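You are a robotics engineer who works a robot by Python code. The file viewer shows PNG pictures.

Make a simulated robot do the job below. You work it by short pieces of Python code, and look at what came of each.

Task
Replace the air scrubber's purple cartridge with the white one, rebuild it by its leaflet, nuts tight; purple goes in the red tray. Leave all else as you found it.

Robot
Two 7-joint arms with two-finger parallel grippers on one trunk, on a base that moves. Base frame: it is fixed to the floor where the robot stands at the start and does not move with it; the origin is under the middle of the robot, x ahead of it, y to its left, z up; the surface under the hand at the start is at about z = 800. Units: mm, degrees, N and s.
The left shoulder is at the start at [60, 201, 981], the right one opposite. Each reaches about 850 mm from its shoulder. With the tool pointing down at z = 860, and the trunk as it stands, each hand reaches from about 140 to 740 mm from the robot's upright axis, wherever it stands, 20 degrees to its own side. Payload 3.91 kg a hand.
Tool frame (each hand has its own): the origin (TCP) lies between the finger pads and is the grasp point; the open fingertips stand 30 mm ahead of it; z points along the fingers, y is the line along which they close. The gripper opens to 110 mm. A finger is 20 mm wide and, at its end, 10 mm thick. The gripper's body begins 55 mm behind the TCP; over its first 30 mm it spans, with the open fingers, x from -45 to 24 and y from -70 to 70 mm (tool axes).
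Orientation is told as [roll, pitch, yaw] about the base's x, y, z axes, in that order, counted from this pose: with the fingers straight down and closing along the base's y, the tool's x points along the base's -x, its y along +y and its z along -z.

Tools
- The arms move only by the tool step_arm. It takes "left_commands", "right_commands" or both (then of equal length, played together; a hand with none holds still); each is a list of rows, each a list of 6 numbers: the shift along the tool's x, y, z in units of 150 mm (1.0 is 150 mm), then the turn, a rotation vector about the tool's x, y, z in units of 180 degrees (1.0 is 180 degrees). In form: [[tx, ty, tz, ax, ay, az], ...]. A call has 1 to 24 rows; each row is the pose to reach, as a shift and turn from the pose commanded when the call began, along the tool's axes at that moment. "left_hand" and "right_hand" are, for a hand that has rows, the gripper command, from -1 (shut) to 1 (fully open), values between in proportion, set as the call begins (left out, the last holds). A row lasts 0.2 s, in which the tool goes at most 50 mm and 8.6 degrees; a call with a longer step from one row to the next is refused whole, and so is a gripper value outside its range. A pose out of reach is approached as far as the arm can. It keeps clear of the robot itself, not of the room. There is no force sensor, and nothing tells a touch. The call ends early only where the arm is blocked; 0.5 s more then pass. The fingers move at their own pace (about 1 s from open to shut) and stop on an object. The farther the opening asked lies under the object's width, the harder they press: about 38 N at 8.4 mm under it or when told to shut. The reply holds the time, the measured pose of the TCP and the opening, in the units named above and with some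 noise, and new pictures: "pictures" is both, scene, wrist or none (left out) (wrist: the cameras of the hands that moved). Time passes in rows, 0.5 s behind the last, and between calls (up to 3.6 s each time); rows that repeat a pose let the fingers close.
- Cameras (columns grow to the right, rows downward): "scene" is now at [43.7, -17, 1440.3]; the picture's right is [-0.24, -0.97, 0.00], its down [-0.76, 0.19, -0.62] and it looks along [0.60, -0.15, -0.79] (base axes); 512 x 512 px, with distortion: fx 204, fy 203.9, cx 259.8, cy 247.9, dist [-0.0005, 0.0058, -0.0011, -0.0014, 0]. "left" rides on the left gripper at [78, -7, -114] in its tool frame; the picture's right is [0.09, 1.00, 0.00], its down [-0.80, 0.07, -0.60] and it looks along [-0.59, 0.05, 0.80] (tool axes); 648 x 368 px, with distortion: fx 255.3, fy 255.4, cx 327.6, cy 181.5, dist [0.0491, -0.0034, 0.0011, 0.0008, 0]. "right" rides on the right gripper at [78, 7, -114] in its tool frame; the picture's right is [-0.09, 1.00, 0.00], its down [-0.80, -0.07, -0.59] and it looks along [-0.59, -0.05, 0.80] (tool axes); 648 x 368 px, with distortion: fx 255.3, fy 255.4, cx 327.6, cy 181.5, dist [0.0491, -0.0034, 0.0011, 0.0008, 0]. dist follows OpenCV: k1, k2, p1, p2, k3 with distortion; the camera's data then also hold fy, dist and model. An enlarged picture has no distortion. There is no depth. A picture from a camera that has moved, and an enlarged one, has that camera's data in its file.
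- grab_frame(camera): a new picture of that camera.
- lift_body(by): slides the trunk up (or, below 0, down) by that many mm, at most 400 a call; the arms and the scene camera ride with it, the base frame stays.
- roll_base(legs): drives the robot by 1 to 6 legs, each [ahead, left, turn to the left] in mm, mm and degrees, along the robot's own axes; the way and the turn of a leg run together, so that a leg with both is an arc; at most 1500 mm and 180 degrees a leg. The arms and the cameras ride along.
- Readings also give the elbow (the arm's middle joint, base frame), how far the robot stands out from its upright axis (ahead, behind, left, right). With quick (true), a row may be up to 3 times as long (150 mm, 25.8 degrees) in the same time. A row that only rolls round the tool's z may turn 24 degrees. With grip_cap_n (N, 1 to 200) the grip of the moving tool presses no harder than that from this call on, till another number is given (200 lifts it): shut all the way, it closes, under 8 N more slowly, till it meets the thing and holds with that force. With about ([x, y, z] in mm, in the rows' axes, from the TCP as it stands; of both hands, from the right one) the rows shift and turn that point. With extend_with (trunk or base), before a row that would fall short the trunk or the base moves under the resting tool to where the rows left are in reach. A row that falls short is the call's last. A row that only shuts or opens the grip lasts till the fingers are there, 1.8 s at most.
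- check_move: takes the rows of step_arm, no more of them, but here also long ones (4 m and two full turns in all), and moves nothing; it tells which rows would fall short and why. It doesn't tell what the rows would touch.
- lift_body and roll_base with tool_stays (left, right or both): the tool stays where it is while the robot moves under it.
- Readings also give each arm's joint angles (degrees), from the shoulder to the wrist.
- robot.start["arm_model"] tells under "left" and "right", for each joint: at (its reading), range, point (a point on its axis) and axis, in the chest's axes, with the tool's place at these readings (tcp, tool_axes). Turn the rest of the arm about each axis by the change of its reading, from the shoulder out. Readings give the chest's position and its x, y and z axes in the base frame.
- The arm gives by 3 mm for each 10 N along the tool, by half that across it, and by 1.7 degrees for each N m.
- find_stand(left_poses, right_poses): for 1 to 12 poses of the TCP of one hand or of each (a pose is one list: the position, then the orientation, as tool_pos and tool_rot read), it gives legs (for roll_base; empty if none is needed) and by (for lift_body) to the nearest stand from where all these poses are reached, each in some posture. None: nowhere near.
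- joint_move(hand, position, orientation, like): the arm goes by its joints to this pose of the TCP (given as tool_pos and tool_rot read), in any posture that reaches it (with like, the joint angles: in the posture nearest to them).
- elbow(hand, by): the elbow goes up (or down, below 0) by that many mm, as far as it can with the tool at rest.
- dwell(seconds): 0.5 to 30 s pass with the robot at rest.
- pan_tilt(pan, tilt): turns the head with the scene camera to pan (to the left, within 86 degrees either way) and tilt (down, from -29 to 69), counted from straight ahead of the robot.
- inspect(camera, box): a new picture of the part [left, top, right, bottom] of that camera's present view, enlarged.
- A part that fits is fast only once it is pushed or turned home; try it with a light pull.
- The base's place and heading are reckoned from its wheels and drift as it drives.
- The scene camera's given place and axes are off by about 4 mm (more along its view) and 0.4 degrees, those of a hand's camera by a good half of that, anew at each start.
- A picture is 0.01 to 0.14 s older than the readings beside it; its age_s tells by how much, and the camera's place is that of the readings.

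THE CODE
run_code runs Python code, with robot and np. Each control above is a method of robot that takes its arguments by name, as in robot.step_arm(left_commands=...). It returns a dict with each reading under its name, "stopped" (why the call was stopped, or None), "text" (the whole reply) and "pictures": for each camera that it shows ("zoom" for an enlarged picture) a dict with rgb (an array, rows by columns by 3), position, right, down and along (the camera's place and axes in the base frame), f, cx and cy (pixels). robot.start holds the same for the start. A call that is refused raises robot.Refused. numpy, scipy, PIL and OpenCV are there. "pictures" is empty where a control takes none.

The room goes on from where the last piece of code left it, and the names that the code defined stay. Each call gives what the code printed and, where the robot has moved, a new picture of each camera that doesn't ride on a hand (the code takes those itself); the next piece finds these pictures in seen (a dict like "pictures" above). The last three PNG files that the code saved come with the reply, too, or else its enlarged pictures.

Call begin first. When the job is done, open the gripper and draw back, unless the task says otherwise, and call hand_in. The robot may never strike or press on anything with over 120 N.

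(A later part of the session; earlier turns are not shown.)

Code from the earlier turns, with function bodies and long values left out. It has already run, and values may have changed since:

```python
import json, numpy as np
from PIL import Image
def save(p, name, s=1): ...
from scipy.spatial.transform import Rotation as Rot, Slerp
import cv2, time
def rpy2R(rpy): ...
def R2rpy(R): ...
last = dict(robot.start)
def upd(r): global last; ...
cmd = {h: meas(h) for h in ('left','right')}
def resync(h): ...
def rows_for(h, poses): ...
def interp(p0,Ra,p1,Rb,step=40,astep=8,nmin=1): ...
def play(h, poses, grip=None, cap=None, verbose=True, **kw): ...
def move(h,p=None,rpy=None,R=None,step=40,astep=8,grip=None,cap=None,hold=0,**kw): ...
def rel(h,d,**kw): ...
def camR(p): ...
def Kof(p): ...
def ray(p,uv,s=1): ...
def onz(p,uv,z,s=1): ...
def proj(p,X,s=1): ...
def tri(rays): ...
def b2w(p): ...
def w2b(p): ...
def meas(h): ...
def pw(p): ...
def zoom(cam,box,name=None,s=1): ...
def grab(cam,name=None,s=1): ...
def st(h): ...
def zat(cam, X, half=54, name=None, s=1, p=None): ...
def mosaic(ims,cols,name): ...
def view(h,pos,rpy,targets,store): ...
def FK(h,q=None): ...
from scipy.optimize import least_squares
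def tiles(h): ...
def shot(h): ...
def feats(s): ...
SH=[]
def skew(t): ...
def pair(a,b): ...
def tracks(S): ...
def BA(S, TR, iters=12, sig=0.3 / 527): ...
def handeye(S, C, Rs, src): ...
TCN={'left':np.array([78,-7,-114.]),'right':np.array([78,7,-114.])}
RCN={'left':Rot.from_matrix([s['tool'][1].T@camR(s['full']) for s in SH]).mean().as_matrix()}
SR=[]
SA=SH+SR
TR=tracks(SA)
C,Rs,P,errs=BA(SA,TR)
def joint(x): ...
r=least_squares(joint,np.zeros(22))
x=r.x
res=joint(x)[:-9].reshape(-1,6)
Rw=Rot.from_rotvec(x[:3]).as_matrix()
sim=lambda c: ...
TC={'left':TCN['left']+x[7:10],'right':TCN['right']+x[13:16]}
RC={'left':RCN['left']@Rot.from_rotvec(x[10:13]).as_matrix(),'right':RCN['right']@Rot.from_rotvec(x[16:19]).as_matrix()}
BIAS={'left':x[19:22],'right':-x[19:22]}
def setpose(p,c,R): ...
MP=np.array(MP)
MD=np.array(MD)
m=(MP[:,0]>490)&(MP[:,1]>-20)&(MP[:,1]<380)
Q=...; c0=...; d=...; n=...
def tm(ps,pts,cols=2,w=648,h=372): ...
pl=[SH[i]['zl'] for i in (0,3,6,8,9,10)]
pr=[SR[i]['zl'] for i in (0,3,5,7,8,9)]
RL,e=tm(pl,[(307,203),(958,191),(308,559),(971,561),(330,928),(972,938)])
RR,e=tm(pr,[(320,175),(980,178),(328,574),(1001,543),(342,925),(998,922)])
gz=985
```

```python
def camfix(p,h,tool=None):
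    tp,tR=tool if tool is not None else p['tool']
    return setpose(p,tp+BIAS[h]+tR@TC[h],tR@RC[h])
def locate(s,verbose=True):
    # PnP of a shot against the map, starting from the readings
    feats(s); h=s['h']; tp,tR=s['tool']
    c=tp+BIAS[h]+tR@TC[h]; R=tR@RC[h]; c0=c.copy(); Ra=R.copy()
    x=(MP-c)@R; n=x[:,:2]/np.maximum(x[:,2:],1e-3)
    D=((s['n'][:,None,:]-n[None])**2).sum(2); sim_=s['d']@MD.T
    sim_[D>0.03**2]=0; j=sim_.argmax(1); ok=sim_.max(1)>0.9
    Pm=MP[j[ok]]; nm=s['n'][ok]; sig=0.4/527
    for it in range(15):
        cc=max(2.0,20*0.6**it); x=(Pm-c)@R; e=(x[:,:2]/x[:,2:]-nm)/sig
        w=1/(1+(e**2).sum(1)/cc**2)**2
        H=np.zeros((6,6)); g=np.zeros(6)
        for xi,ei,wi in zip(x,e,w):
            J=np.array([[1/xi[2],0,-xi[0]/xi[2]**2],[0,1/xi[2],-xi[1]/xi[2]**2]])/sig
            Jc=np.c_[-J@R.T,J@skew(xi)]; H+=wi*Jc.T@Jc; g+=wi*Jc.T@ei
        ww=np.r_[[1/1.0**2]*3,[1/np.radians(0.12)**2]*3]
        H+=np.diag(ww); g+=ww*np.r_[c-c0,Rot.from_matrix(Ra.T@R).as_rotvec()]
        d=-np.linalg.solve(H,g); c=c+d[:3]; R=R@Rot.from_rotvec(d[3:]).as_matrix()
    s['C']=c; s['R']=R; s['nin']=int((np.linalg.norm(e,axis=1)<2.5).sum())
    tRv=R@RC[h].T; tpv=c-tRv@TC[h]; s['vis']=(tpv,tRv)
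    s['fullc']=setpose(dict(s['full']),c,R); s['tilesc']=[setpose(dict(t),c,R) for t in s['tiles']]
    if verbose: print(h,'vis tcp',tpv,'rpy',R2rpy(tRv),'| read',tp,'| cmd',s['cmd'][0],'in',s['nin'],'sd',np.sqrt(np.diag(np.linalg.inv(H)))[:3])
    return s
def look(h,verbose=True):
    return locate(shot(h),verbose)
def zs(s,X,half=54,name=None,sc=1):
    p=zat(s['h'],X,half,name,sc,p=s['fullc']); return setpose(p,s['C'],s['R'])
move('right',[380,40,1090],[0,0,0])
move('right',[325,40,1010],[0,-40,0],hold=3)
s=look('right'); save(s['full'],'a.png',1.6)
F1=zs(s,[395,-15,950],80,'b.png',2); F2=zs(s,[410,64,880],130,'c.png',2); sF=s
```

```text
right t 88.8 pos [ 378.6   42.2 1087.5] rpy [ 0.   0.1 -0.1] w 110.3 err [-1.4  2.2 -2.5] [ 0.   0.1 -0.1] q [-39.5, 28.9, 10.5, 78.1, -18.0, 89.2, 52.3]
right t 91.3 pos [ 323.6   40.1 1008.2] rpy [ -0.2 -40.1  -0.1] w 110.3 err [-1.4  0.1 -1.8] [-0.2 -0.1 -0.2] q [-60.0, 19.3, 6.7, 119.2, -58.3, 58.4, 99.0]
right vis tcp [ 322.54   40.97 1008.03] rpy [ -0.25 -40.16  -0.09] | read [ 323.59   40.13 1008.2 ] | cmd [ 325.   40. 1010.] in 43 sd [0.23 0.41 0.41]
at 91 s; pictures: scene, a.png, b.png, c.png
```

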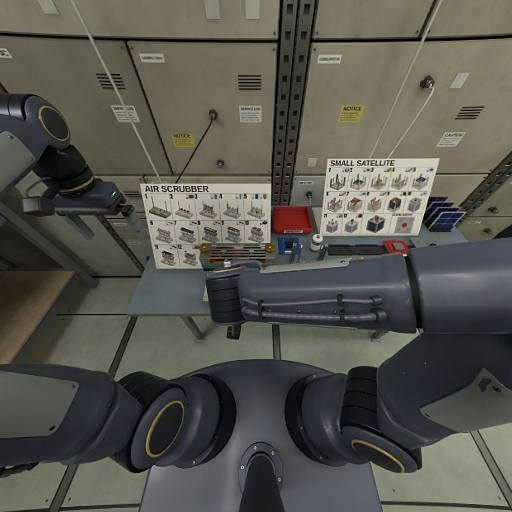

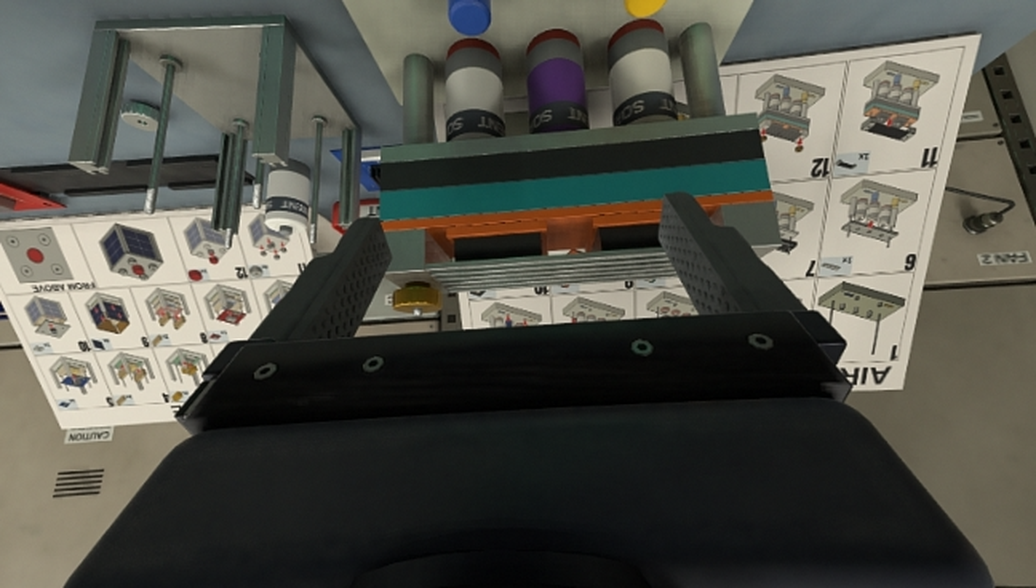

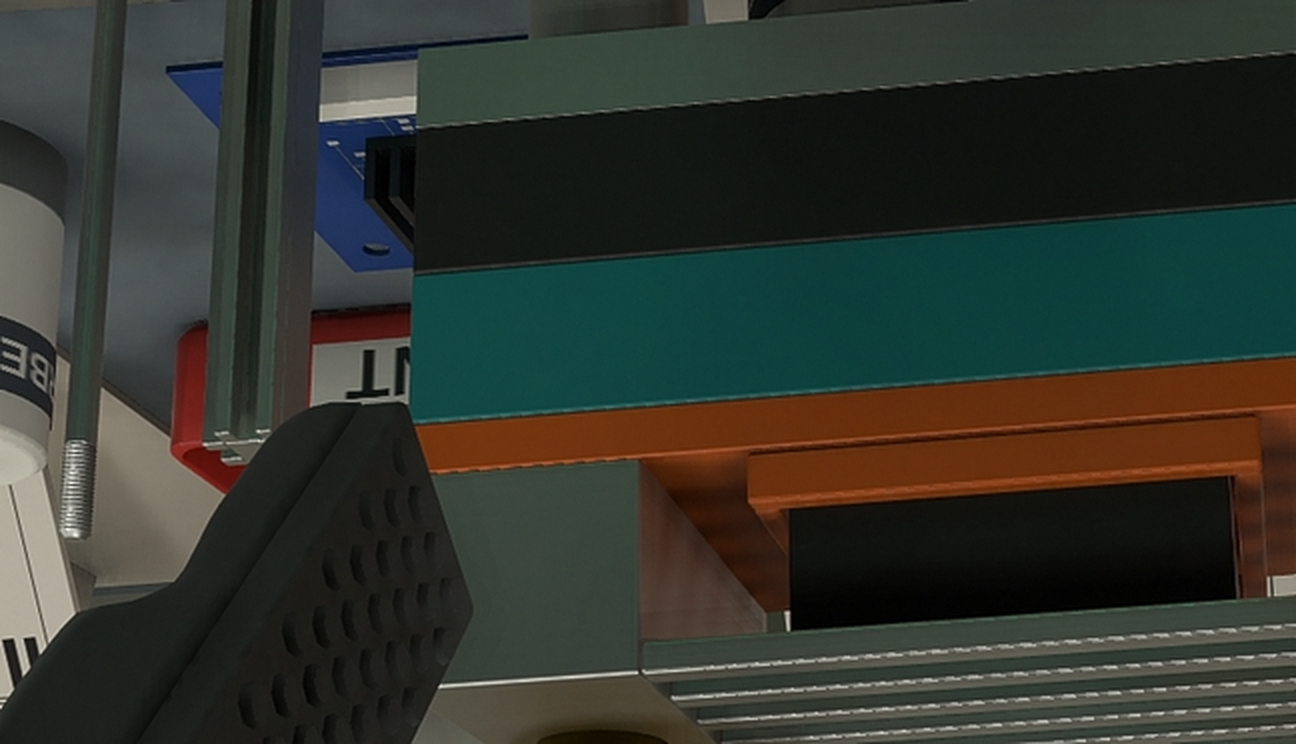

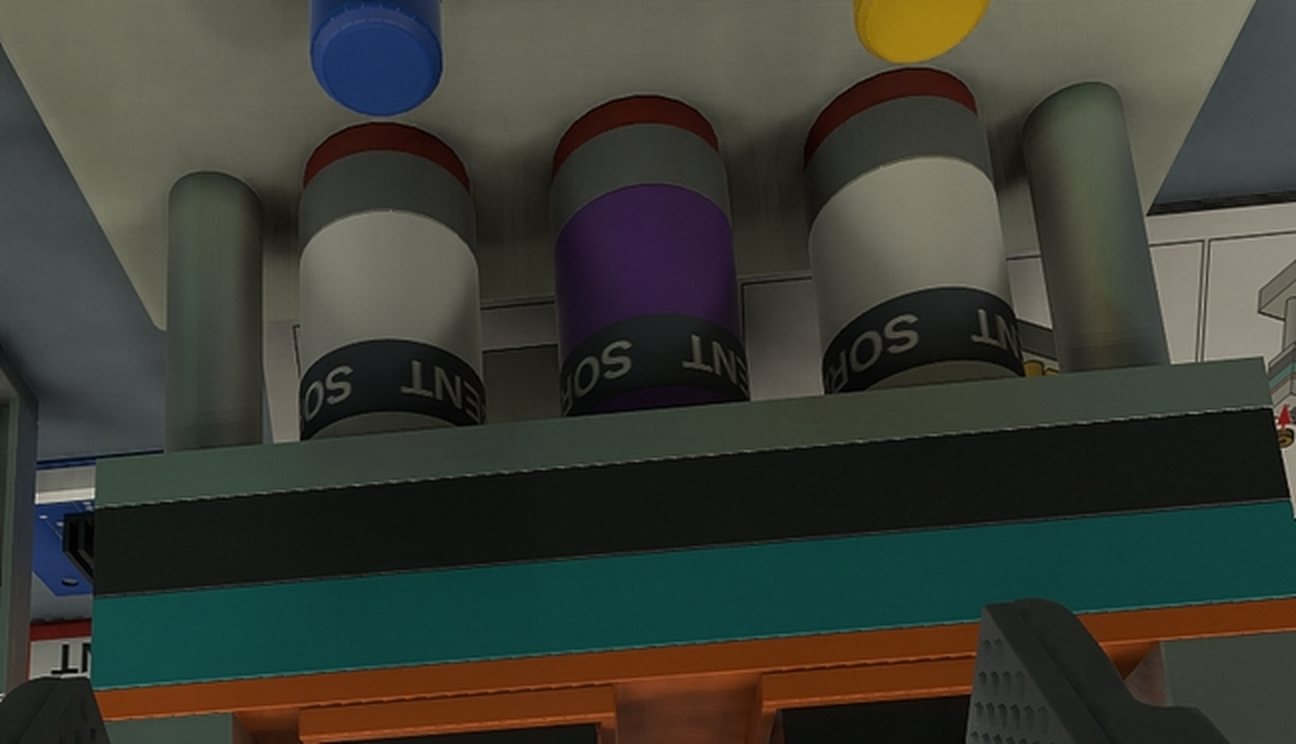

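```python
def onx(p,uv,x,s=1):
    o,d=ray(p,uv,s); return o+d*(x-o[0])/d[0]
def ony(p,uv,y,s=1):
    o,d=ray(p,uv,s); return o+d*(y-o[1])/d[1]
for n,uv in dict(plateBot=(418,48),plateTop=(417,128),blackTop=(414,274),tealTop=(412,423),orangeTop=(638,460),guardTop=(640,673),barBot=(642,642)).items(): print(n,onx(F1,uv,394.5,2))
for n,uv in dict(plateBotR=(97,459),plateBotL=(1263,358)).items(): print(n,onx(F2,uv,394.5,2))
for n,uv in dict(seal0=(642,96),seal1=(643,123),grey=(645,184),lab0=(653,314),lab1=(657,388)).items(): print(n,onx(F2,uv,422-18,2))
for uv in [(555,250),(733,250),(300,280),(479,280),(810,230),(998,230),(167,300),(263,300)]: print(onx(F2,uv,422,2))
N1=zs(sF,[422,-28,992],54,'a.png',2)
p=sF['tilesc']; mosaic([p[0]['rgb'],p[1]['rgb']],2,'b.png')
```

```text
plateBot [394.5  -41.56 907.24]
plateTop [394.5  -41.4  917.42]
blackTop [394.5  -41.24 935.5 ]
tealTop [394.5  -40.97 953.31]
orangeTop [394.5  -15.73 959.68]
guardTop [394.5  -15.44 983.68]
barBot [394.5  -15.24 980.27]
plateBotR [394.5  -41.38 907.38]
plateBotL [394.5  169.13 908.05]
seal0 [404.    65.22 829.79]
seal1 [404.    64.97 836.3 ]
grey [404.    64.36 850.73]
lab0 [404.    63.83 880.37]
lab1 [404.    63.43 896.55]
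[422.    45.42 848.74]
[422.    82.79 852.97]
[422.    -9.71 850.05]
[422.    28.89 854.33]
[422.    99.17 849.9 ]
[422.   137.5  854.29]
[422.   -38.92 851.84]
[422.   -17.82 854.14]
at 91 s; pictures: a.png, b.png
```

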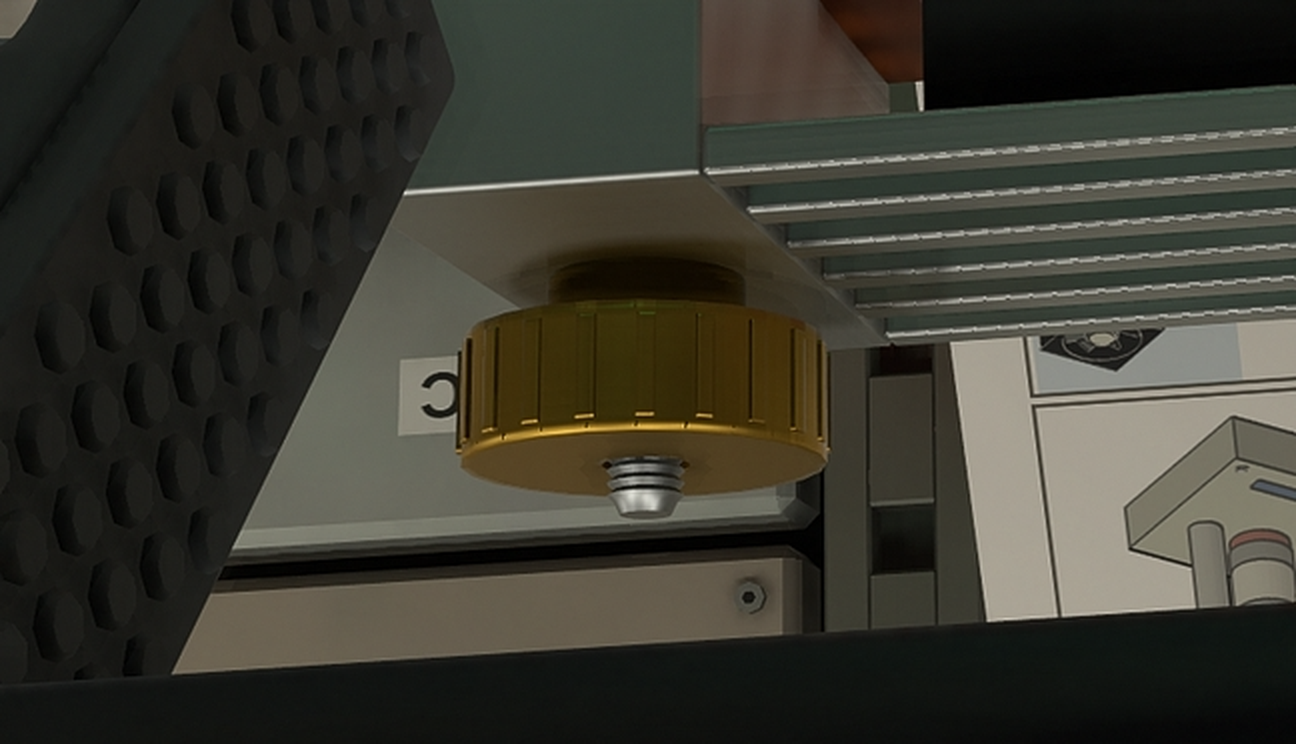

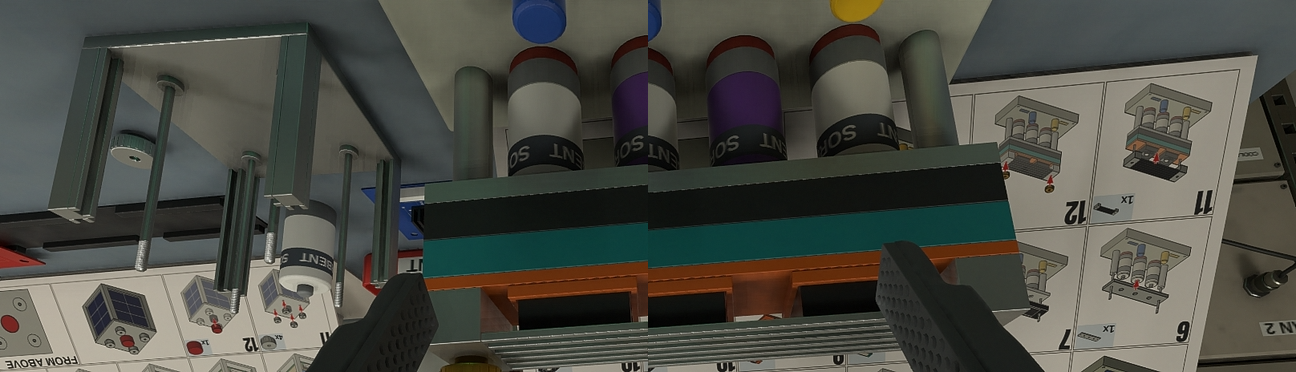

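```python
for n,uv in dict(nutBot=(645,298),nutTop=(645,428)).items(): print(n,onx(N1,uv,422-15,2))
print(onx(N1,(458,400),422,2),onx(N1,(831,400),422,2),onx(N1,(610,490),422,2),onx(N1,(682,490),422,2))
move('right',[340,20,1090],[0,-20,0]); move('right',[400,-150,1100],[0,0,0])
FT={}
for h in ('left','right'):
    for sg in (-1,1):
        f=grab(h); tp,tR=f['tool']
        FT[h,sg]=zat(h,tp+tR@np.array([0,55*sg,25]),p=f)
mosaic([FT[h,sg]['rgb'] for h in ('left','right') for sg in (-1,1)],2,'a.png')
```

```text
nutBot [407.   -23.63 989.35]
nutTop [407.   -23.56 999.3 ]
[422.   -43.78 992.74] [422.   -13.55 994.78] [ 422.    -31.32 1000.85] [ 422.    -25.53 1001.23]
right t 93.1 pos [ 336.3   22.3 1087.2] rpy [  0.1 -20.2   0.2] w 110.3 err [-3.7  2.3 -2.8] [ 0.1 -0.2  0.2] q [-49.4, 15.1, 8.6, 98.7, -31.1, 74.4, 64.8]
right t 94.6 pos [ 398.9 -150.  1098.7] rpy [ 0.2  0.  -0.1] w 110.3 err [-1.1  0.  -1.3] [ 0.2 -0.  -0.1] q [-26.5, 11.0, -2.1, 88.1, -17.6, 89.4, 26.1]
at 95 s; pictures: scene, a.png
```

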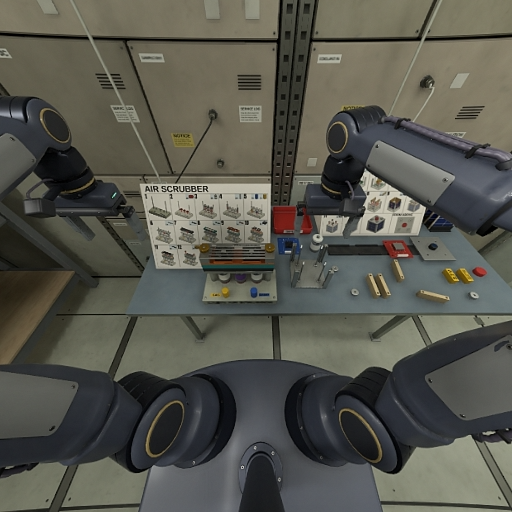

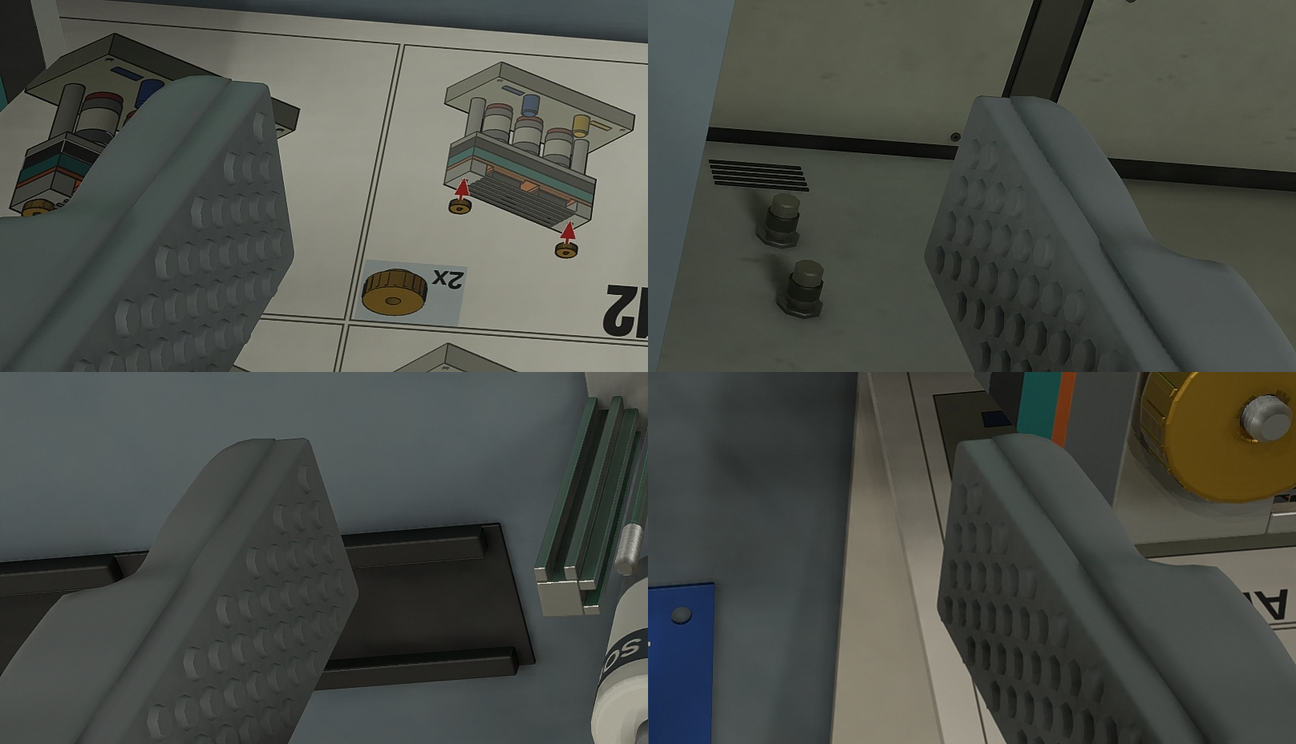

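```python
def tray_(p,uv,h,s=1):
    u=(np.array(uv,float)+0.5)/s-0.5
    d=RC[h]@np.array([(u[0]-p['cx'])/p['f'],(u[1]-p['cy'])/p['f'],1]); return TC[h].copy(), d/np.linalg.norm(d)
for h,w,pts in (('left',110.0,[((268,85),(976-648,97)),((294,256),(924-648,258))]),('right',110.3,[((309,439-372),(958-648,444-372)),((358,596-372),(937-648,607-372))])):
    for a,b in pts:
        o1,d1=tray_(FT[h,-1],a,h); o2,d2=tray_(FT[h,1],b,h)
        print(h,tri([(o1+[0,w/2,0],d1),(o2-[0,w/2,0],d2)]))
```

```text
left (array([10.34, -0.21, 27.41]), [0.1, 0.1])
left (array([-8.52, -0.24, 27.35]), [0.19, 0.19])
right (array([10.55, -0.08, 28.35]), [0.1, 0.1])
right (array([-8.19, -0.21, 28.11]), [0.2, 0.2])
at 95 s; pictures: none, as the robot has not moved
```

```python
G=lambda w: float(np.clip(w/55-1,-1,1))
def yawR(y): return rpy2R([0,0,y])
def turn(h,y0,y1,p0=None,p1=None,dmax=20,hold=0,**kw):
    if p0 is None: p0=cmd[h][0]
    if p1 is None: p1=p0
    p0=np.array(p0,float); p1=np.array(p1,float)
    if np.linalg.norm(p1-p0)>0 or np.linalg.norm(cmd[h][0]-p0)>0: pass
    n=int(max(1,np.ceil(abs(y1-y0)/dmax)))
    ps=[(p0+(p1-p0)*i/n,yawR(y0+(y1-y0)*i/n)) for i in range(1,n+1)]
    return play(h,ps+[ps[-1]]*hold,**kw)
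move('right',[380,-280,1120],[0,0,0])
move('left',[422,156,1090],[0,0,0],grip=G(56))
move('left',[422.3,155.3,1050],[0,0,0],hold=2); s=look('left')
y=0
for y1 in (-60,-120,-180):
    turn('left',y,y1,hold=2); y=y1; s=look('left'); print('fk',s['fk'])
save(s['full'],'a.png',1.5); zs(s,RL,54,'b.png')
```

```text
right t 96.5 pos [ 377.2 -280.3 1119.1] rpy [-0.1 -0.1 -0.1] w 110.3 err [-2.8 -0.3 -0.9] [-0.1 -0.1 -0.1] q [-16.5, 1.3, -9.0, 87.4, -19.8, 93.6, 6.8]
left t 98.8 pos [ 421.8  157.9 1088.1] rpy [0.  0.2 0. ] w 55.8 err [-0.2  1.9 -1.9] [-0.   0.2  0. ] q [-27.8, 14.1, -7.2, 85.6, -16.9, 87.9, 22.4]
left t 99.6 pos [ 421.5  159.4 1048.1] rpy [ 0.   0.3 -0.2] w 55.8 err [-0.8  4.1 -1.9] [ 0.   0.3 -0.2] q [-26.4, 15.0, -7.8, 91.6, -17.1, 80.8, 22.6]
left vis tcp [ 421.8   157.86 1047.83] rpy [ 0.03  0.22 -0.03] | read [ 421.48  159.41 1048.1 ] | cmd [ 422.3  155.3 1050. ] in 96 sd [0.09 0.08 0.07]
left t 100.7 pos [ 421.1  156.8 1048.5] rpy [ -0.1  -0.2 -60.1] w 55.8 err [-1.2  1.5 -1.5] [-0.2 -0.  -0.1] q [-23.1, 14.7, -3.6, 92.0, -17.9, 80.6, -36.5]
left vis tcp [ 421.64  157.17 1047.33] rpy [ -0.07  -0.17 -60.11] | read [ 421.1   156.79 1048.5 ] | cmd [ 422.3  155.3 1050. ] in 129 sd [0.25 0.17 0.09]
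fk [ 421.87  155.4  1043.37]
left t 102.2 pos [ 421.4  156.8 1048.6] rpy [   0.1   -0.1 -120.1] w 55.8 err [-0.9  1.5 -1.4] [-0.1 -0.  -0.1] q [-16.8, 14.8, 4.3, 91.9, -19.9, 81.3, -94.7]
left vis tcp [ 422.13  157.06 1047.32] rpy [   0.05    0.01 -120.06] | read [ 421.41  156.81 1048.6 ] | cmd [ 422.3  155.3 1050. ] in 83 sd [0.27 0.19 0.15]
fk [ 422.1   155.32 1043.67]
left t 103.2 pos [ 420.8  156.8 1048.7] rpy [  -0.1   -0.3 -180. ] w 55.8 err [-1.5  1.5 -1.3] [ 0.1  0.3 -0. ] q [-10.5, 15.1, 12.2, 91.8, -21.9, 82.4, -152.8]
left vis tcp [ 421.71  156.98 1047.58] rpy [  -0.15   -0.24 -179.96] | read [ 420.78  156.78 1048.7 ] | cmd [ 422.3  155.3 1050. ] in 1 sd [0.59 0.75 0.76]
fk [ 421.42  156.04 1043.82]
at 103 s; pictures: scene, a.png, b.png
```

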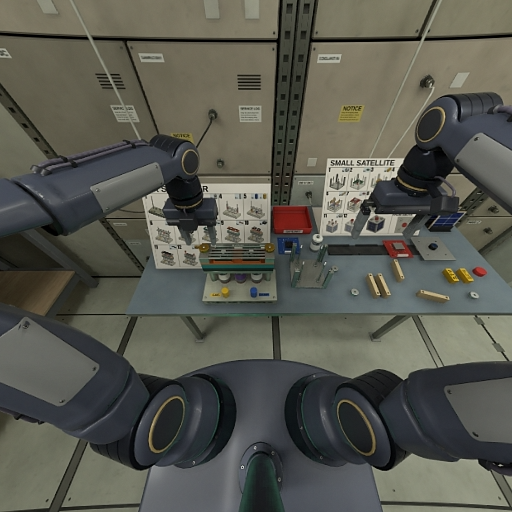

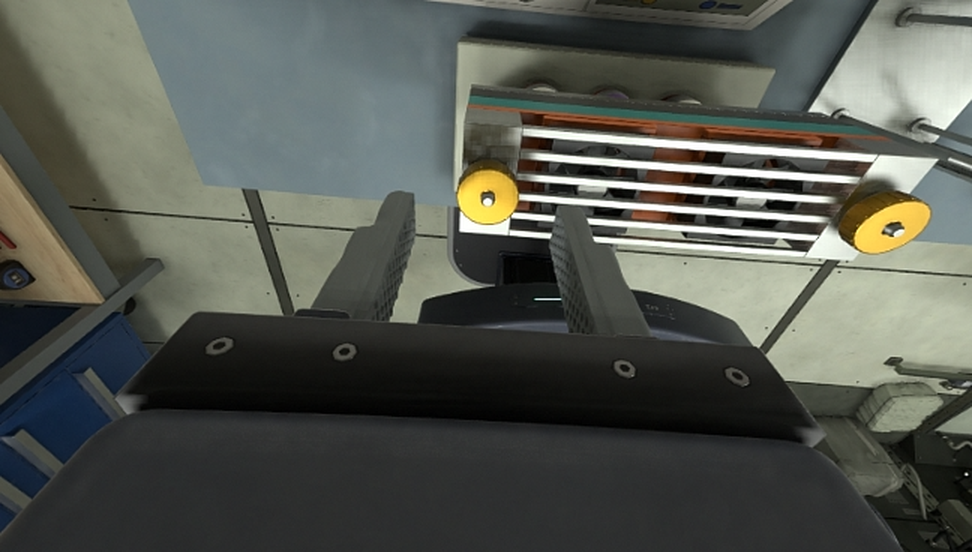

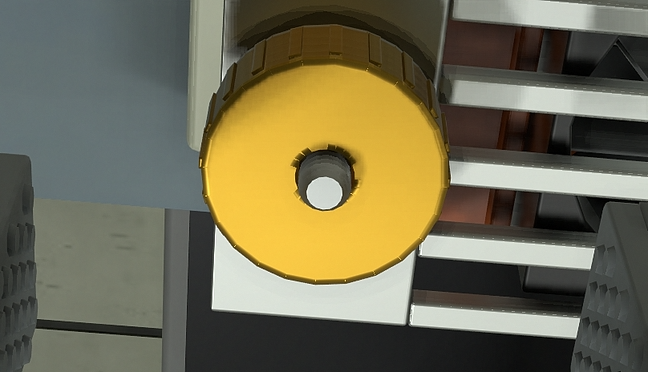

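```python
def tproj(p,h,Xt):
    x=(np.atleast_2d(Xt)-TC[h])@RC[h]; return x[:,:2]/x[:,2:]*p['f']+[p['cx'],p['cy']]
def tzoom(h,Xt,half=54):
    x=(np.array(Xt,float)-TC[h])@RC[h]; u=x[0]/x[2]*255.3+327.6; v=x[1]/x[2]*255.4+181.5
    hh=half*368/648; l=int(np.clip(u-half,0,648-2*half)); t=int(np.clip(v-hh,0,368-2*hh))
    return zoom(h,[l,t,int(l+2*half),int(t+2*hh)])
def tonz(p,h,uv,z,s=1):
    o,d=tray_(p,uv,h,s); return o+d*(z-o[2])/d[2]
def nutfit(p,h,ztop,Rn=None):
    hsv=cv2.cvtColor(cv2.GaussianBlur(p['rgb'],(0,0),0.8),cv2.COLOR_RGB2HSV)
    m=((hsv[...,0]>=17)&(hsv[...,0]<=30)&(hsv[...,1]>140)&(hsv[...,2]>45)).astype(np.uint8)
    m=cv2.morphologyEx(m,cv2.MORPH_OPEN,np.ones((3,3),np.uint8))
    n,lab,stt,_=cv2.connectedComponentsWithStats(m); k=1+stt[1:,4].argmax()
    c=max(cv2.findContours((lab==k).astype(np.uint8),cv2.RETR_EXTERNAL,cv2.CHAIN_APPROX_NONE)[0],key=len)[:,0,:].astype(float)
    Q=np.array([tonz(p,h,u,ztop)[:2] for u in c])
    cy=(Q[:,1].max()+Q[:,1].min())/2; cx=Q[:,0].min()+15
    x=np.array([cx,cy,15.])
    for _ in range(3):
        q=Q[(Q[:,0]<x[0]-2.5)]
        x=least_squares(lambda x:np.r_[np.linalg.norm(q-x[:2],axis=1)-x[2],0 if Rn is None else 30*(x[2]-Rn)],x,loss='cauchy',f_scale=0.15).x
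    return x
def tmark(p,h,pts):
    im=p['rgb'].copy()
    for u in tproj(p,h,pts): cv2.drawMarker(im,(int(round(u[0])),int(round(u[1]))),(255,0,0),cv2.MARKER_CROSS,10,1)
    return im
move('left',[422.6,154.3,1030],R=yawR(-180),hold=2)
p=tzoom('left',[0,0,29]); print(nutfit(p,'left',1027.5-998.5))
move('left',[422.6,154.3,1019.5],R=yawR(-180),hold=2)
p=tzoom('left',[0,0,18.5]); print(nutfit(p,'left',18.5)); Image.fromarray(tmark(p,'left',[[0,0,18.5],[0,0,14]])).save('a.png')
s=look('left'); print(s['fk'])
zoom('scene',[180,210,265,295],'b.png',1.5)
```

```text
left t 104.0 pos [ 422.3  157.2 1028. ] rpy [  -0.2   -0.3 -179.8] w 55.8 err [-0.3  2.9 -2. ] [0.2 0.3 0.2] q [-9.9, 16.0, 11.8, 94.5, -22.3, 78.8, -152.1]
[-0.77 -0.22 14.09]
left t 104.6 pos [ 423.7  155.1 1017.6] rpy [  -0.2   -0.3 -179.8] w 55.8 err [ 1.1  0.8 -1.9] [0.2 0.3 0.2] q [-9.6, 16.6, 11.6, 95.6, -22.6, 77.0, -151.9]
[-1.75 -0.82 14.07]
left vis tcp [ 424.72  155.13 1016.61] rpy [  -0.21   -0.25 -179.8 ] | read [ 423.68  155.11 1017.6 ] | cmd [ 422.6  154.3 1019.5] in 1 sd [0.52 0.37 0.87]
[ 423.5   154.26 1012.94]
at 105 s; pictures: scene, a.png, b.png
```

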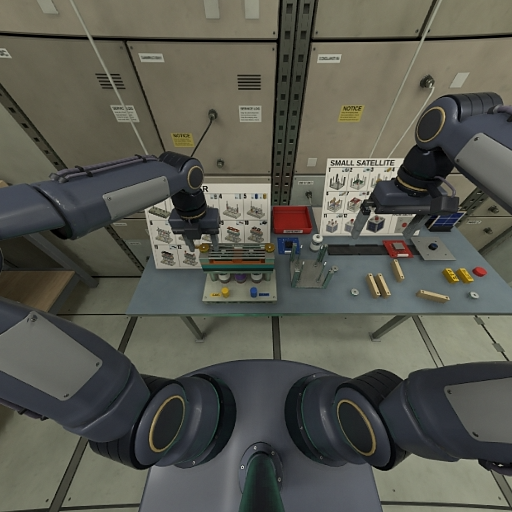

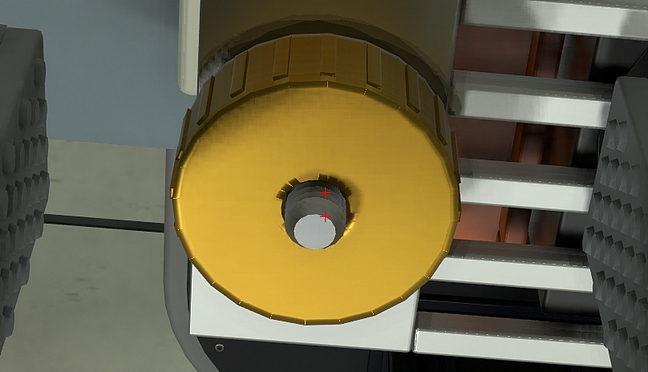

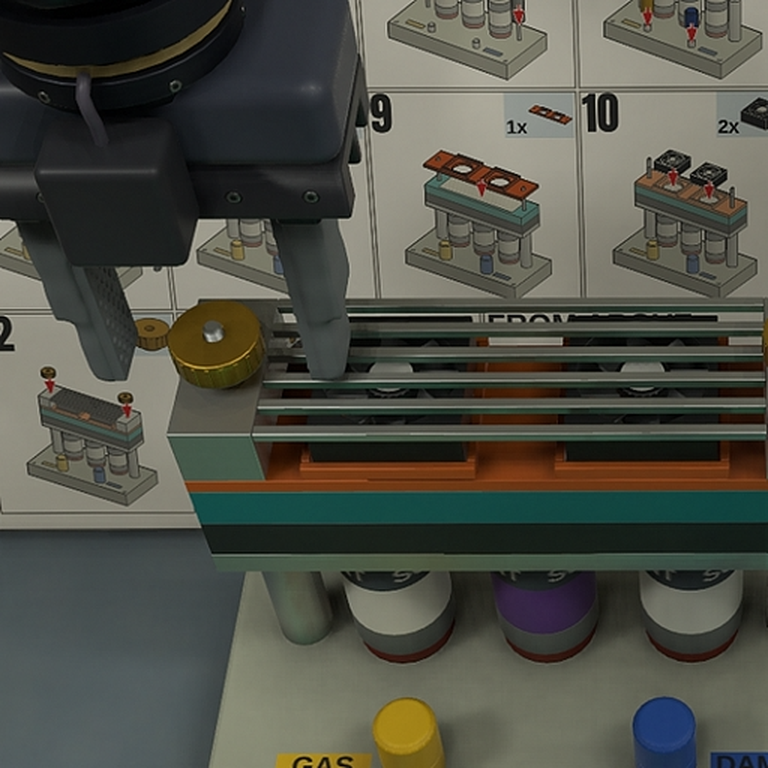

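```python
def nutpos(h,ztop):
    p=tzoom(h,[0,0,ztop]); x=nutfit(p,h,ztop); return x,p
def center(h,ztop,tol=0.35,n=5,gain=0.9):
    for i in range(n):
        x,p=nutpos(h,ztop); print('nut in tool',x,'read',meas(h)[0],'fk',FK(h))
        if np.linalg.norm(x[:2])<tol: break
        rel(h,gain*cmd[h][1]@np.array([x[0],x[1],0]),hold=2,verbose=False)
    return x,p
x,p=center('left',18.5)
move('left',grip=-1,cap=200,hold=6)
x,p=nutpos('left',18.5); print(x); ims=[p['rgb']]
y=-180
for y1 in (-179,-178,-176,-172,-160):
    turn('left',y,y1,hold=1); y=y1; x,p=nutpos('left',18.5); print(x); ims.append(p['rgb'])
mosaic(ims,2,'a.png')
```

```text
nut in tool [-1.75 -0.82 14.07] read [ 423.68  155.11 1017.6 ] fk [ 423.5   154.26 1012.94]
nut in tool [ 0.27 -0.05 14.11] read [ 421.54  156.21 1016.4 ] fk [ 421.68  155.42 1012.58]
left t 107.5 pos [ 421.5  156.2 1016.9] rpy [  0.2   0.  179.9] w 27.1 err [ 0.5  1.2 -2.6] [-0.2  0.  -0.1] q [-9.3, 15.9, 11.7, 96.3, -22.3, 76.4, -152.5]
[ 0.07 -0.12 13.7 ]
left t 108.6 pos [ 421.5  156.2 1016.9] rpy [   0.4    0.  -179.2] w 27.1 err [ 0.5  1.2 -2.6] [-0.4 -0.  -0.2] q [-9.4, 15.9, 11.6, 96.3, -22.3, 76.4, -151.6]
[ 0.09 -0.13 13.72]
left t 109.1 pos [ 421.5  156.2 1016.9] rpy [   0.4    0.  -178.3] w 27.1 err [ 0.5  1.2 -2.6] [-0.4 -0.  -0.3] q [-9.5, 15.9, 11.5, 96.3, -22.3, 76.4, -150.7]
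[ 0.06 -0.12 13.69]
left t 109.6 pos [ 421.4  156.2 1016.9] rpy [   0.3    0.  -176.4] w 27.1 err [ 0.4  1.1 -2.6] [-0.3 -0.  -0.4] q [-9.7, 15.8, 11.3, 96.4, -22.2, 76.4, -148.8]
[ 0.12 -0.14 13.75]
left t 110.3 pos [ 421.5  156.1 1016.9] rpy [   0.3   -0.1 -172.2] w 27.1 err [ 0.5  1.  -2.6] [-0.3  0.1 -0.2] q [-10.1, 15.8, 10.8, 96.3, -22.1, 76.3, -144.8]
[ 0.16 -0.14 13.79]
left t 111.0 pos [ 421.5  155.9 1016.9] rpy [   0.3    0.  -160.2] w 27.1 err [ 0.4  0.8 -2.6] [-0.3 -0.1 -0.2] q [-11.3, 15.7, 9.3, 96.5, -21.7, 76.1, -132.9]
[ 0.17 -0.13 13.8 ]
at 111 s; pictures: scene, a.png
```

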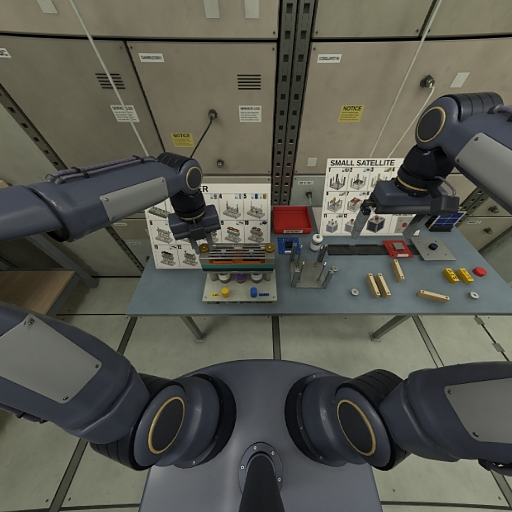

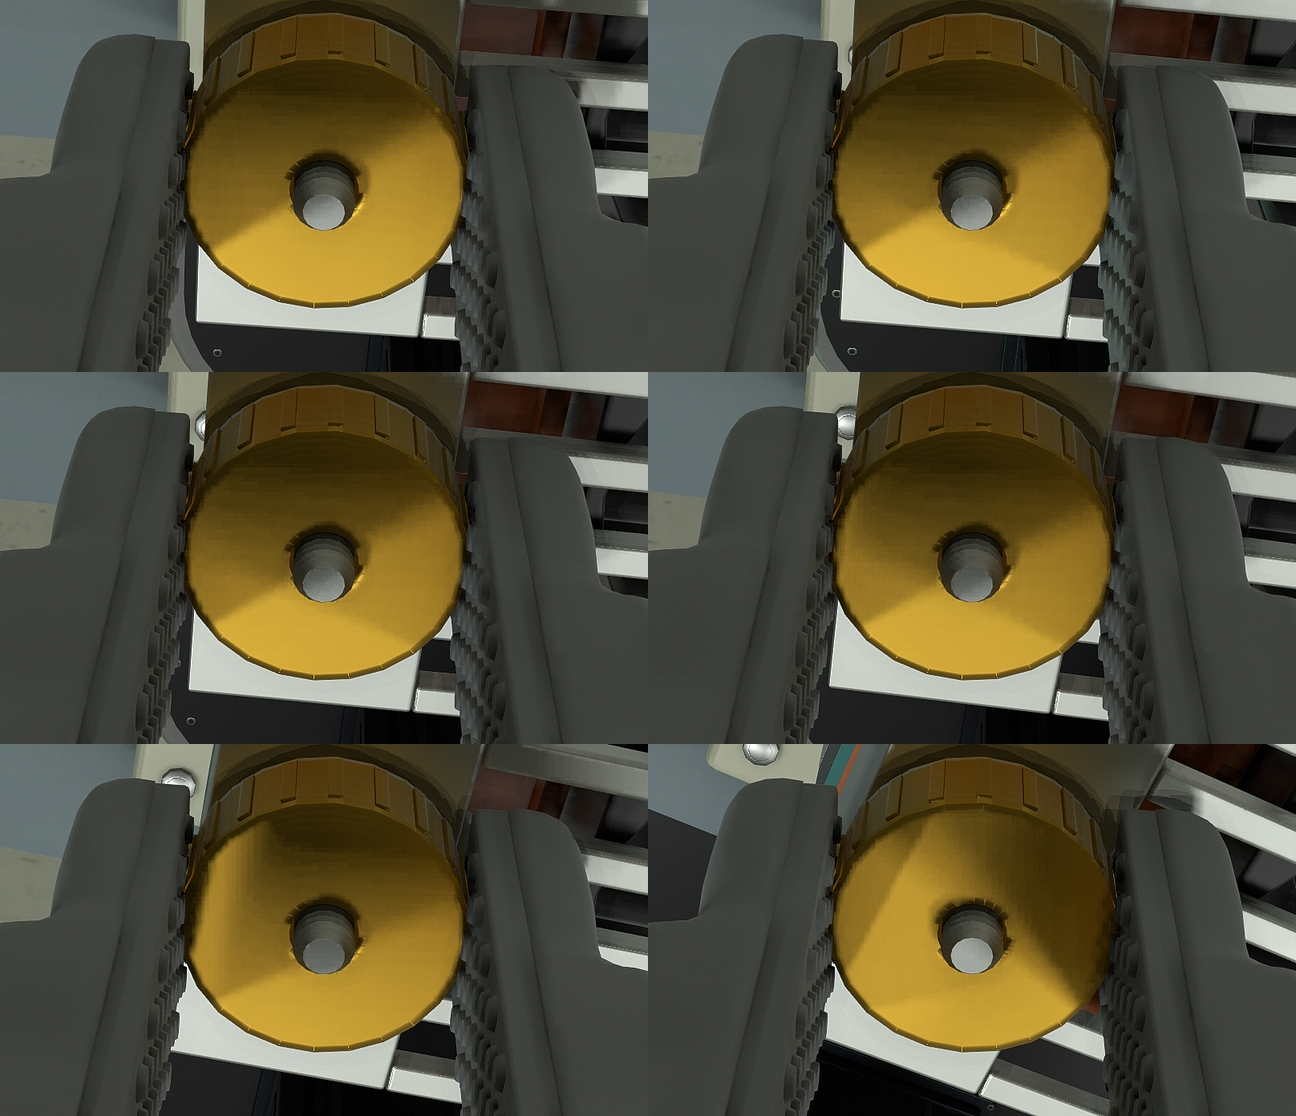

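```python
ims=[]
for y1 in (-90,0,90,140):
    turn('left',y,y1,p1=cmd['left'][0]+[0,0,(y1-y)/360*2.5],hold=1); y=y1; x,p=nutpos('left',18.5); print(x,FK('left')); ims.append(p['rgb'])
mosaic(ims,2,'a.png')
```

```text
left t 112.1 pos [ 421.   155.7 1016.9] rpy [  0.3  -0.2 -90.1] w 27.1 err [-0.   0.6 -3.1] [-0.2 -0.3 -0.1] q [-18.3, 15.6, 1.0, 96.4, -19.8, 75.3, -64.6]
[ 0.25 -0.23 13.93] [ 421.85  154.11 1013.72]
left t 113.6 pos [ 422.7  155.1 1018.5] rpy [ 0.1 -0.4 -0. ] w 27.1 err [ 1.7  0.  -2.1] [ 0.1 -0.4  0. ] q [-27.3, 15.8, -10.1, 96.3, -17.3, 74.5, 23.0]
[ 0.38 -0.25 13.96] [ 423.22  155.43 1013.9 ]
left t 115.0 pos [ 422.3  157.2 1017.4] rpy [-0.2 -0.3 90.4] w 27.1 err [ 1.3  2.1 -3.8] [ 0.3 -0.2  0.4] q [-39.4, 16.9, -25.1, 96.2, -13.1, 73.8, 109.5]
[ 0.24 -0.22 13.88] [ 422.19  155.82 1014.89]
left t 116.0 pos [ 421.3  156.9 1017.9] rpy [ -0.2   0.  140.1] w 27.1 err [ 0.3  1.8 -3.7] [ 0.2 -0.1  0.1] q [-45.2, 17.8, -32.7, 96.3, -10.6, 73.5, 156.9]
[ 0.12 -0.21 13.8 ] [ 421.05  156.08 1014.49]
at 116 s; pictures: scene, a.png
```

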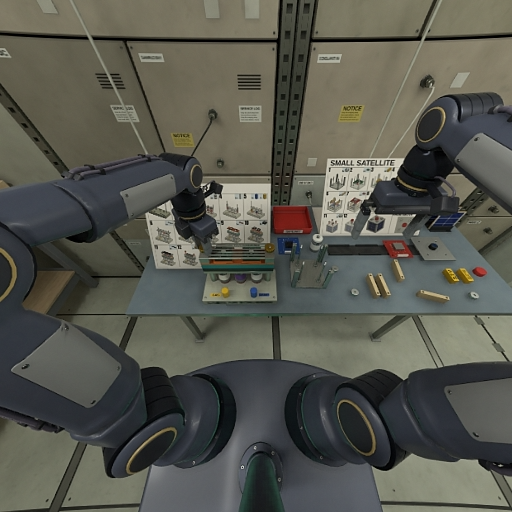

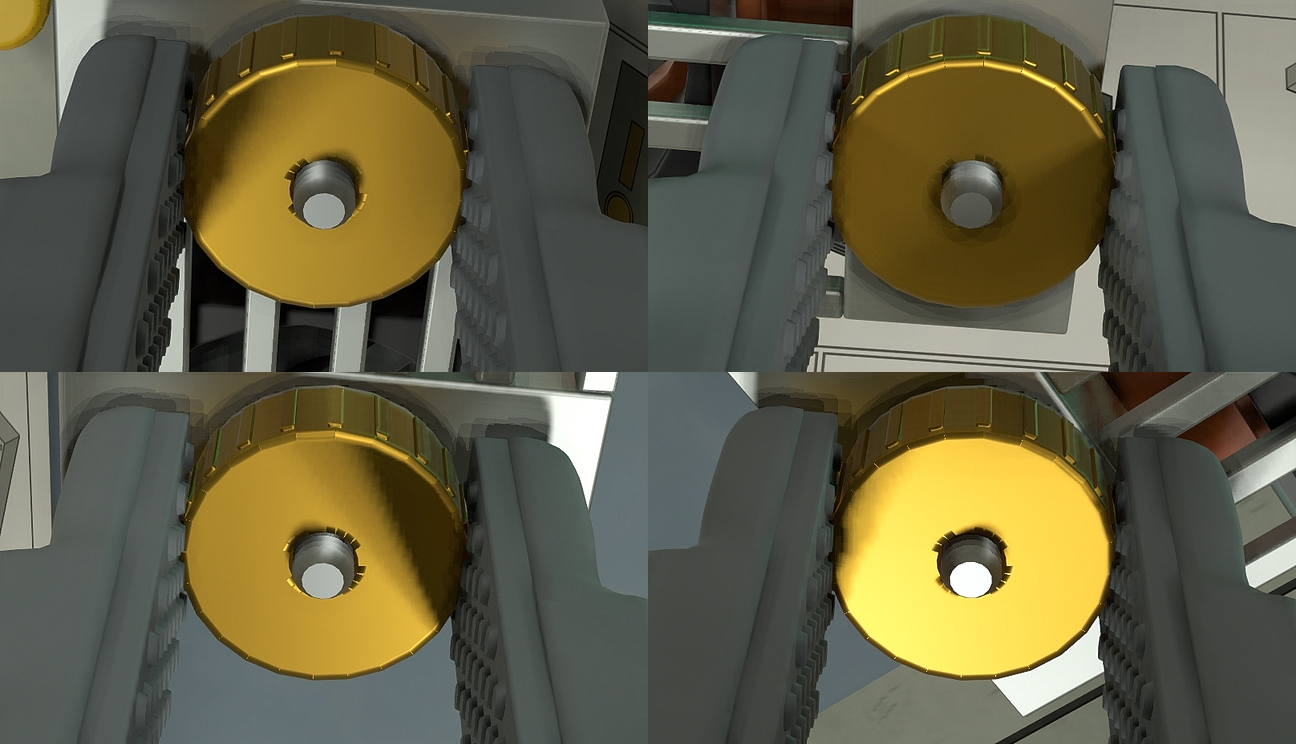

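```python
TOT={'left':320.,'right':0.}
YR={'left':(-180,140),'right':(-120,200)}
def curyaw(h): return YAW[h]
YAW={'left':140.,'right':0.}
def turnh(h,y1,dz=0,**kw):
    r=turn(h,YAW[h],y1,p1=cmd[h][0]+[0,0,dz],**kw); YAW[h]=y1; return r
def center(h,ztop,tol=0.4,n=5,gain=0.9,verbose=False):
    for i in range(n):
        x,p=nutpos(h,ztop)
        if verbose: print('nut in tool',x,'read',meas(h)[0],'fk',FK(h))
        if np.linalg.norm(x[:2])<tol: break
        assert np.linalg.norm(x[:2])<5 and abs(x[2]-14.1)<0.8, x
        rel(h,gain*cmd[h][1]@np.array([x[0],x[1],0]),hold=1,verbose=False)
    return x,p
def regrip(h,y,dz=0,ztop=18.5):
    move(h,grip=G(42),hold=2,verbose=False)
    turnh(h,y,dz=dz,dmax=23,hold=1,verbose=False)
    x,p=center(h,ztop)
    move(h,grip=-1,hold=3,verbose=False)
    return x
def unscrew(h,dz0=0,pull=True):
    a,b=YR[h]
    x=regrip(h,a,dz0); z0=FK(h)[2]; w=last[h+'_width']
    turnh(h,b,dz=(b-a)/360*1.0,dmax=20,hold=1,verbose=False); TOT[h]+=b-a
    z1=FK(h)[2]; x1,p=nutpos(h,18.5)
    print(h,'turns',round(TOT[h]/360,2),'ctr',x,'w',w,last[h+'_width'],'fkz',z0.round(2),z1.round(2),'read',meas(h)[0],'cmd',cmd[h][0],'nut',x1,'q3',last[h+'_joint angles'][2],'q7',last[h+'_joint angles'][6])
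    return p
def pull(h,d=2.5):
    z0=FK(h)[2]; r0=meas(h)[0][2]; rel(h,[0,0,d],hold=1,verbose=False); z1=FK(h)[2]; r1=meas(h)[0][2]; x,p=nutpos(h,18.5)
    rel(h,[0,0,-d],hold=1,verbose=False); print('pull: rose fk',(z1-z0).round(2),'read',(r1-r0).round(2))
    return p
crop=lambda p:p['rgb'][20:340,160:484]
ims=[]
for i in range(3):
    p=unscrew('left',dz0=-1.3 if i==0 else 0); ims.append(crop(p)); ims.append(crop(pull('left')))
mosaic(ims,4,'a.png')
```

```text
left turns 1.78 ctr [ 0.11  0.3  14.03] w 26.6 26.6 fkz 1013.8 1014.66 read [ 422.38  156.54 1018.9 ] cmd [ 422.32  156.82 1021.17] nut [-0.37 -0.21 13.87] q3 -32.6 q7 156.6
pull: rose fk -0.4 read 0.0
left turns 2.67 ctr [-0.02 -0.02 14.  ] w 26.5 26.4 fkz 1014.34 1015.15 read [ 421.13  157.55 1019.4 ] cmd [ 422.05  155.52 1022.06] nut [-0.01 -0.2  13.82] q3 -33.5 q7 156.3
pull: rose fk 0.03 read 0.0
left turns 3.56 ctr [ 0.21  0.03 13.97] w 26.3 25.9 fkz 1016.19 1016.93 read [ 421.88  156.45 1021.5 ] cmd [ 422.53  156.18 1022.95] nut [-0.34 -0.23 13.68] q3 -32.6 q7 156.6
pull: rose fk -0.38 read 0.0
at 152 s; pictures: scene, a.png
```

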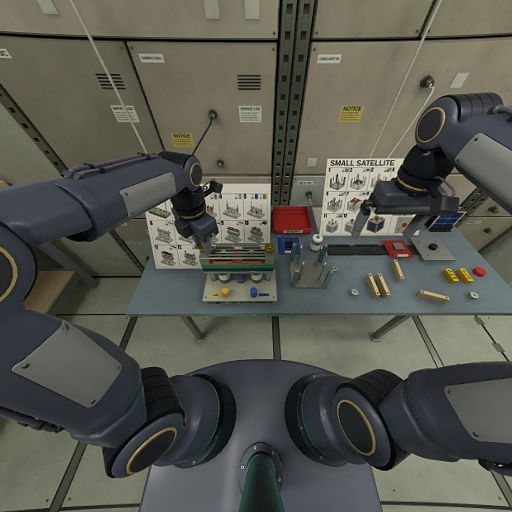

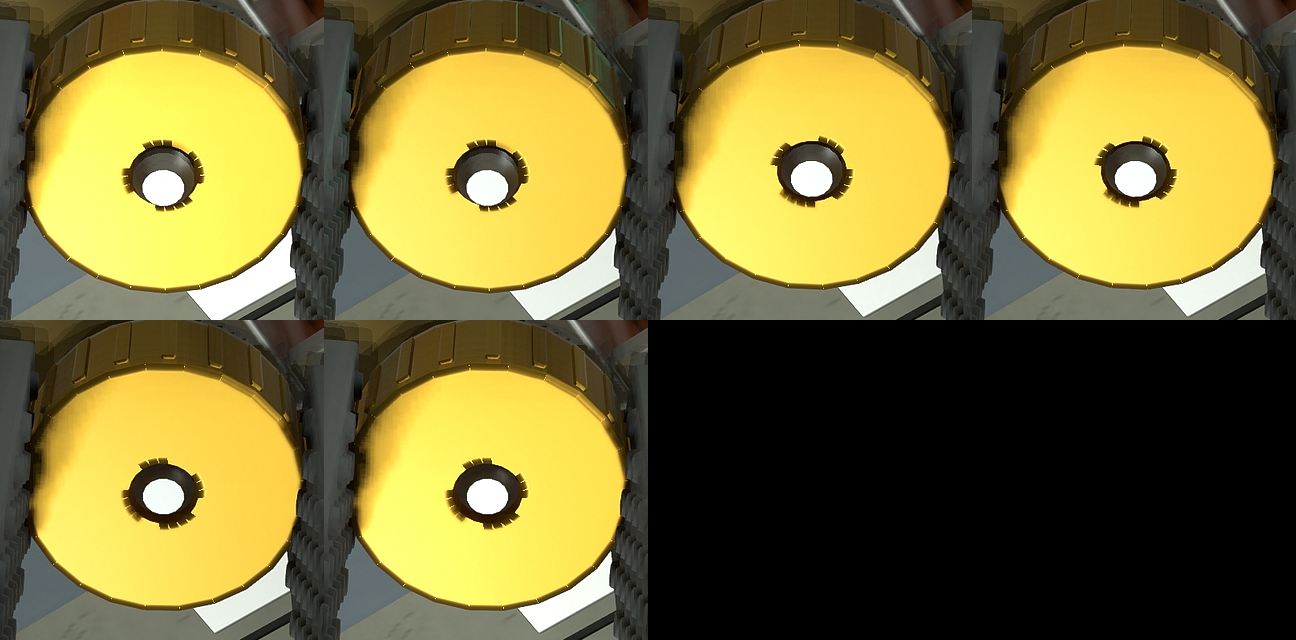

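```python
ZT=17.3
def unscrew(h,dz0=0):
    a,b=YR[h]
    x=regrip(h,a,dz0,ZT); z0=FK(h)[2]; w=last[h+'_width']
    turnh(h,b,dz=(b-a)/360*1.0,dmax=20,hold=1,verbose=False); TOT[h]+=b-a
    z1=FK(h)[2]; x1,p=nutpos(h,ZT)
    print(h,'turns',round(TOT[h]/360,2),'ctr',x,'w',w,last[h+'_width'],'fkz',z0.round(2),z1.round(2),'read',meas(h)[0],'cmd',cmd[h][0],'nut',x1)
    return p,z1-z0
def pull(h,d=3):
    z0=FK(h)[2]; r0=meas(h)[0][2]; rel(h,[0,0,d],hold=1,verbose=False); z1=FK(h)[2]; r1=meas(h)[0][2]; x,p=nutpos(h,ZT)
    rose=((z1-z0)+(r1-r0))/2
    print('pull: rose fk',(z1-z0).round(2),'read',(r1-r0).round(2))
    if rose<1.2: rel(h,[0,0,-d],hold=1,verbose=False)
    return p,rose
ims=[]
for i in range(6):
    p,dz=unscrew('left',dz0=-1.2 if i==0 else 0); p,rose=pull('left'); ims.append(crop(p))
    if rose>=1.2 or dz<0.2: break
mosaic(ims,4,'a.png')
```

```text
left turns 4.44 ctr [ 0.07  0.25 14.  ] w 25.9 25.9 fkz 1016.18 1016.71 read [ 420.82  156.68 1020.7 ] cmd [ 422.2   155.65 1022.64] nut [ 0.32 -0.23 13.64]
pull: rose fk 1.98 read 2.1
at 163 s; pictures: scene, a.png
```

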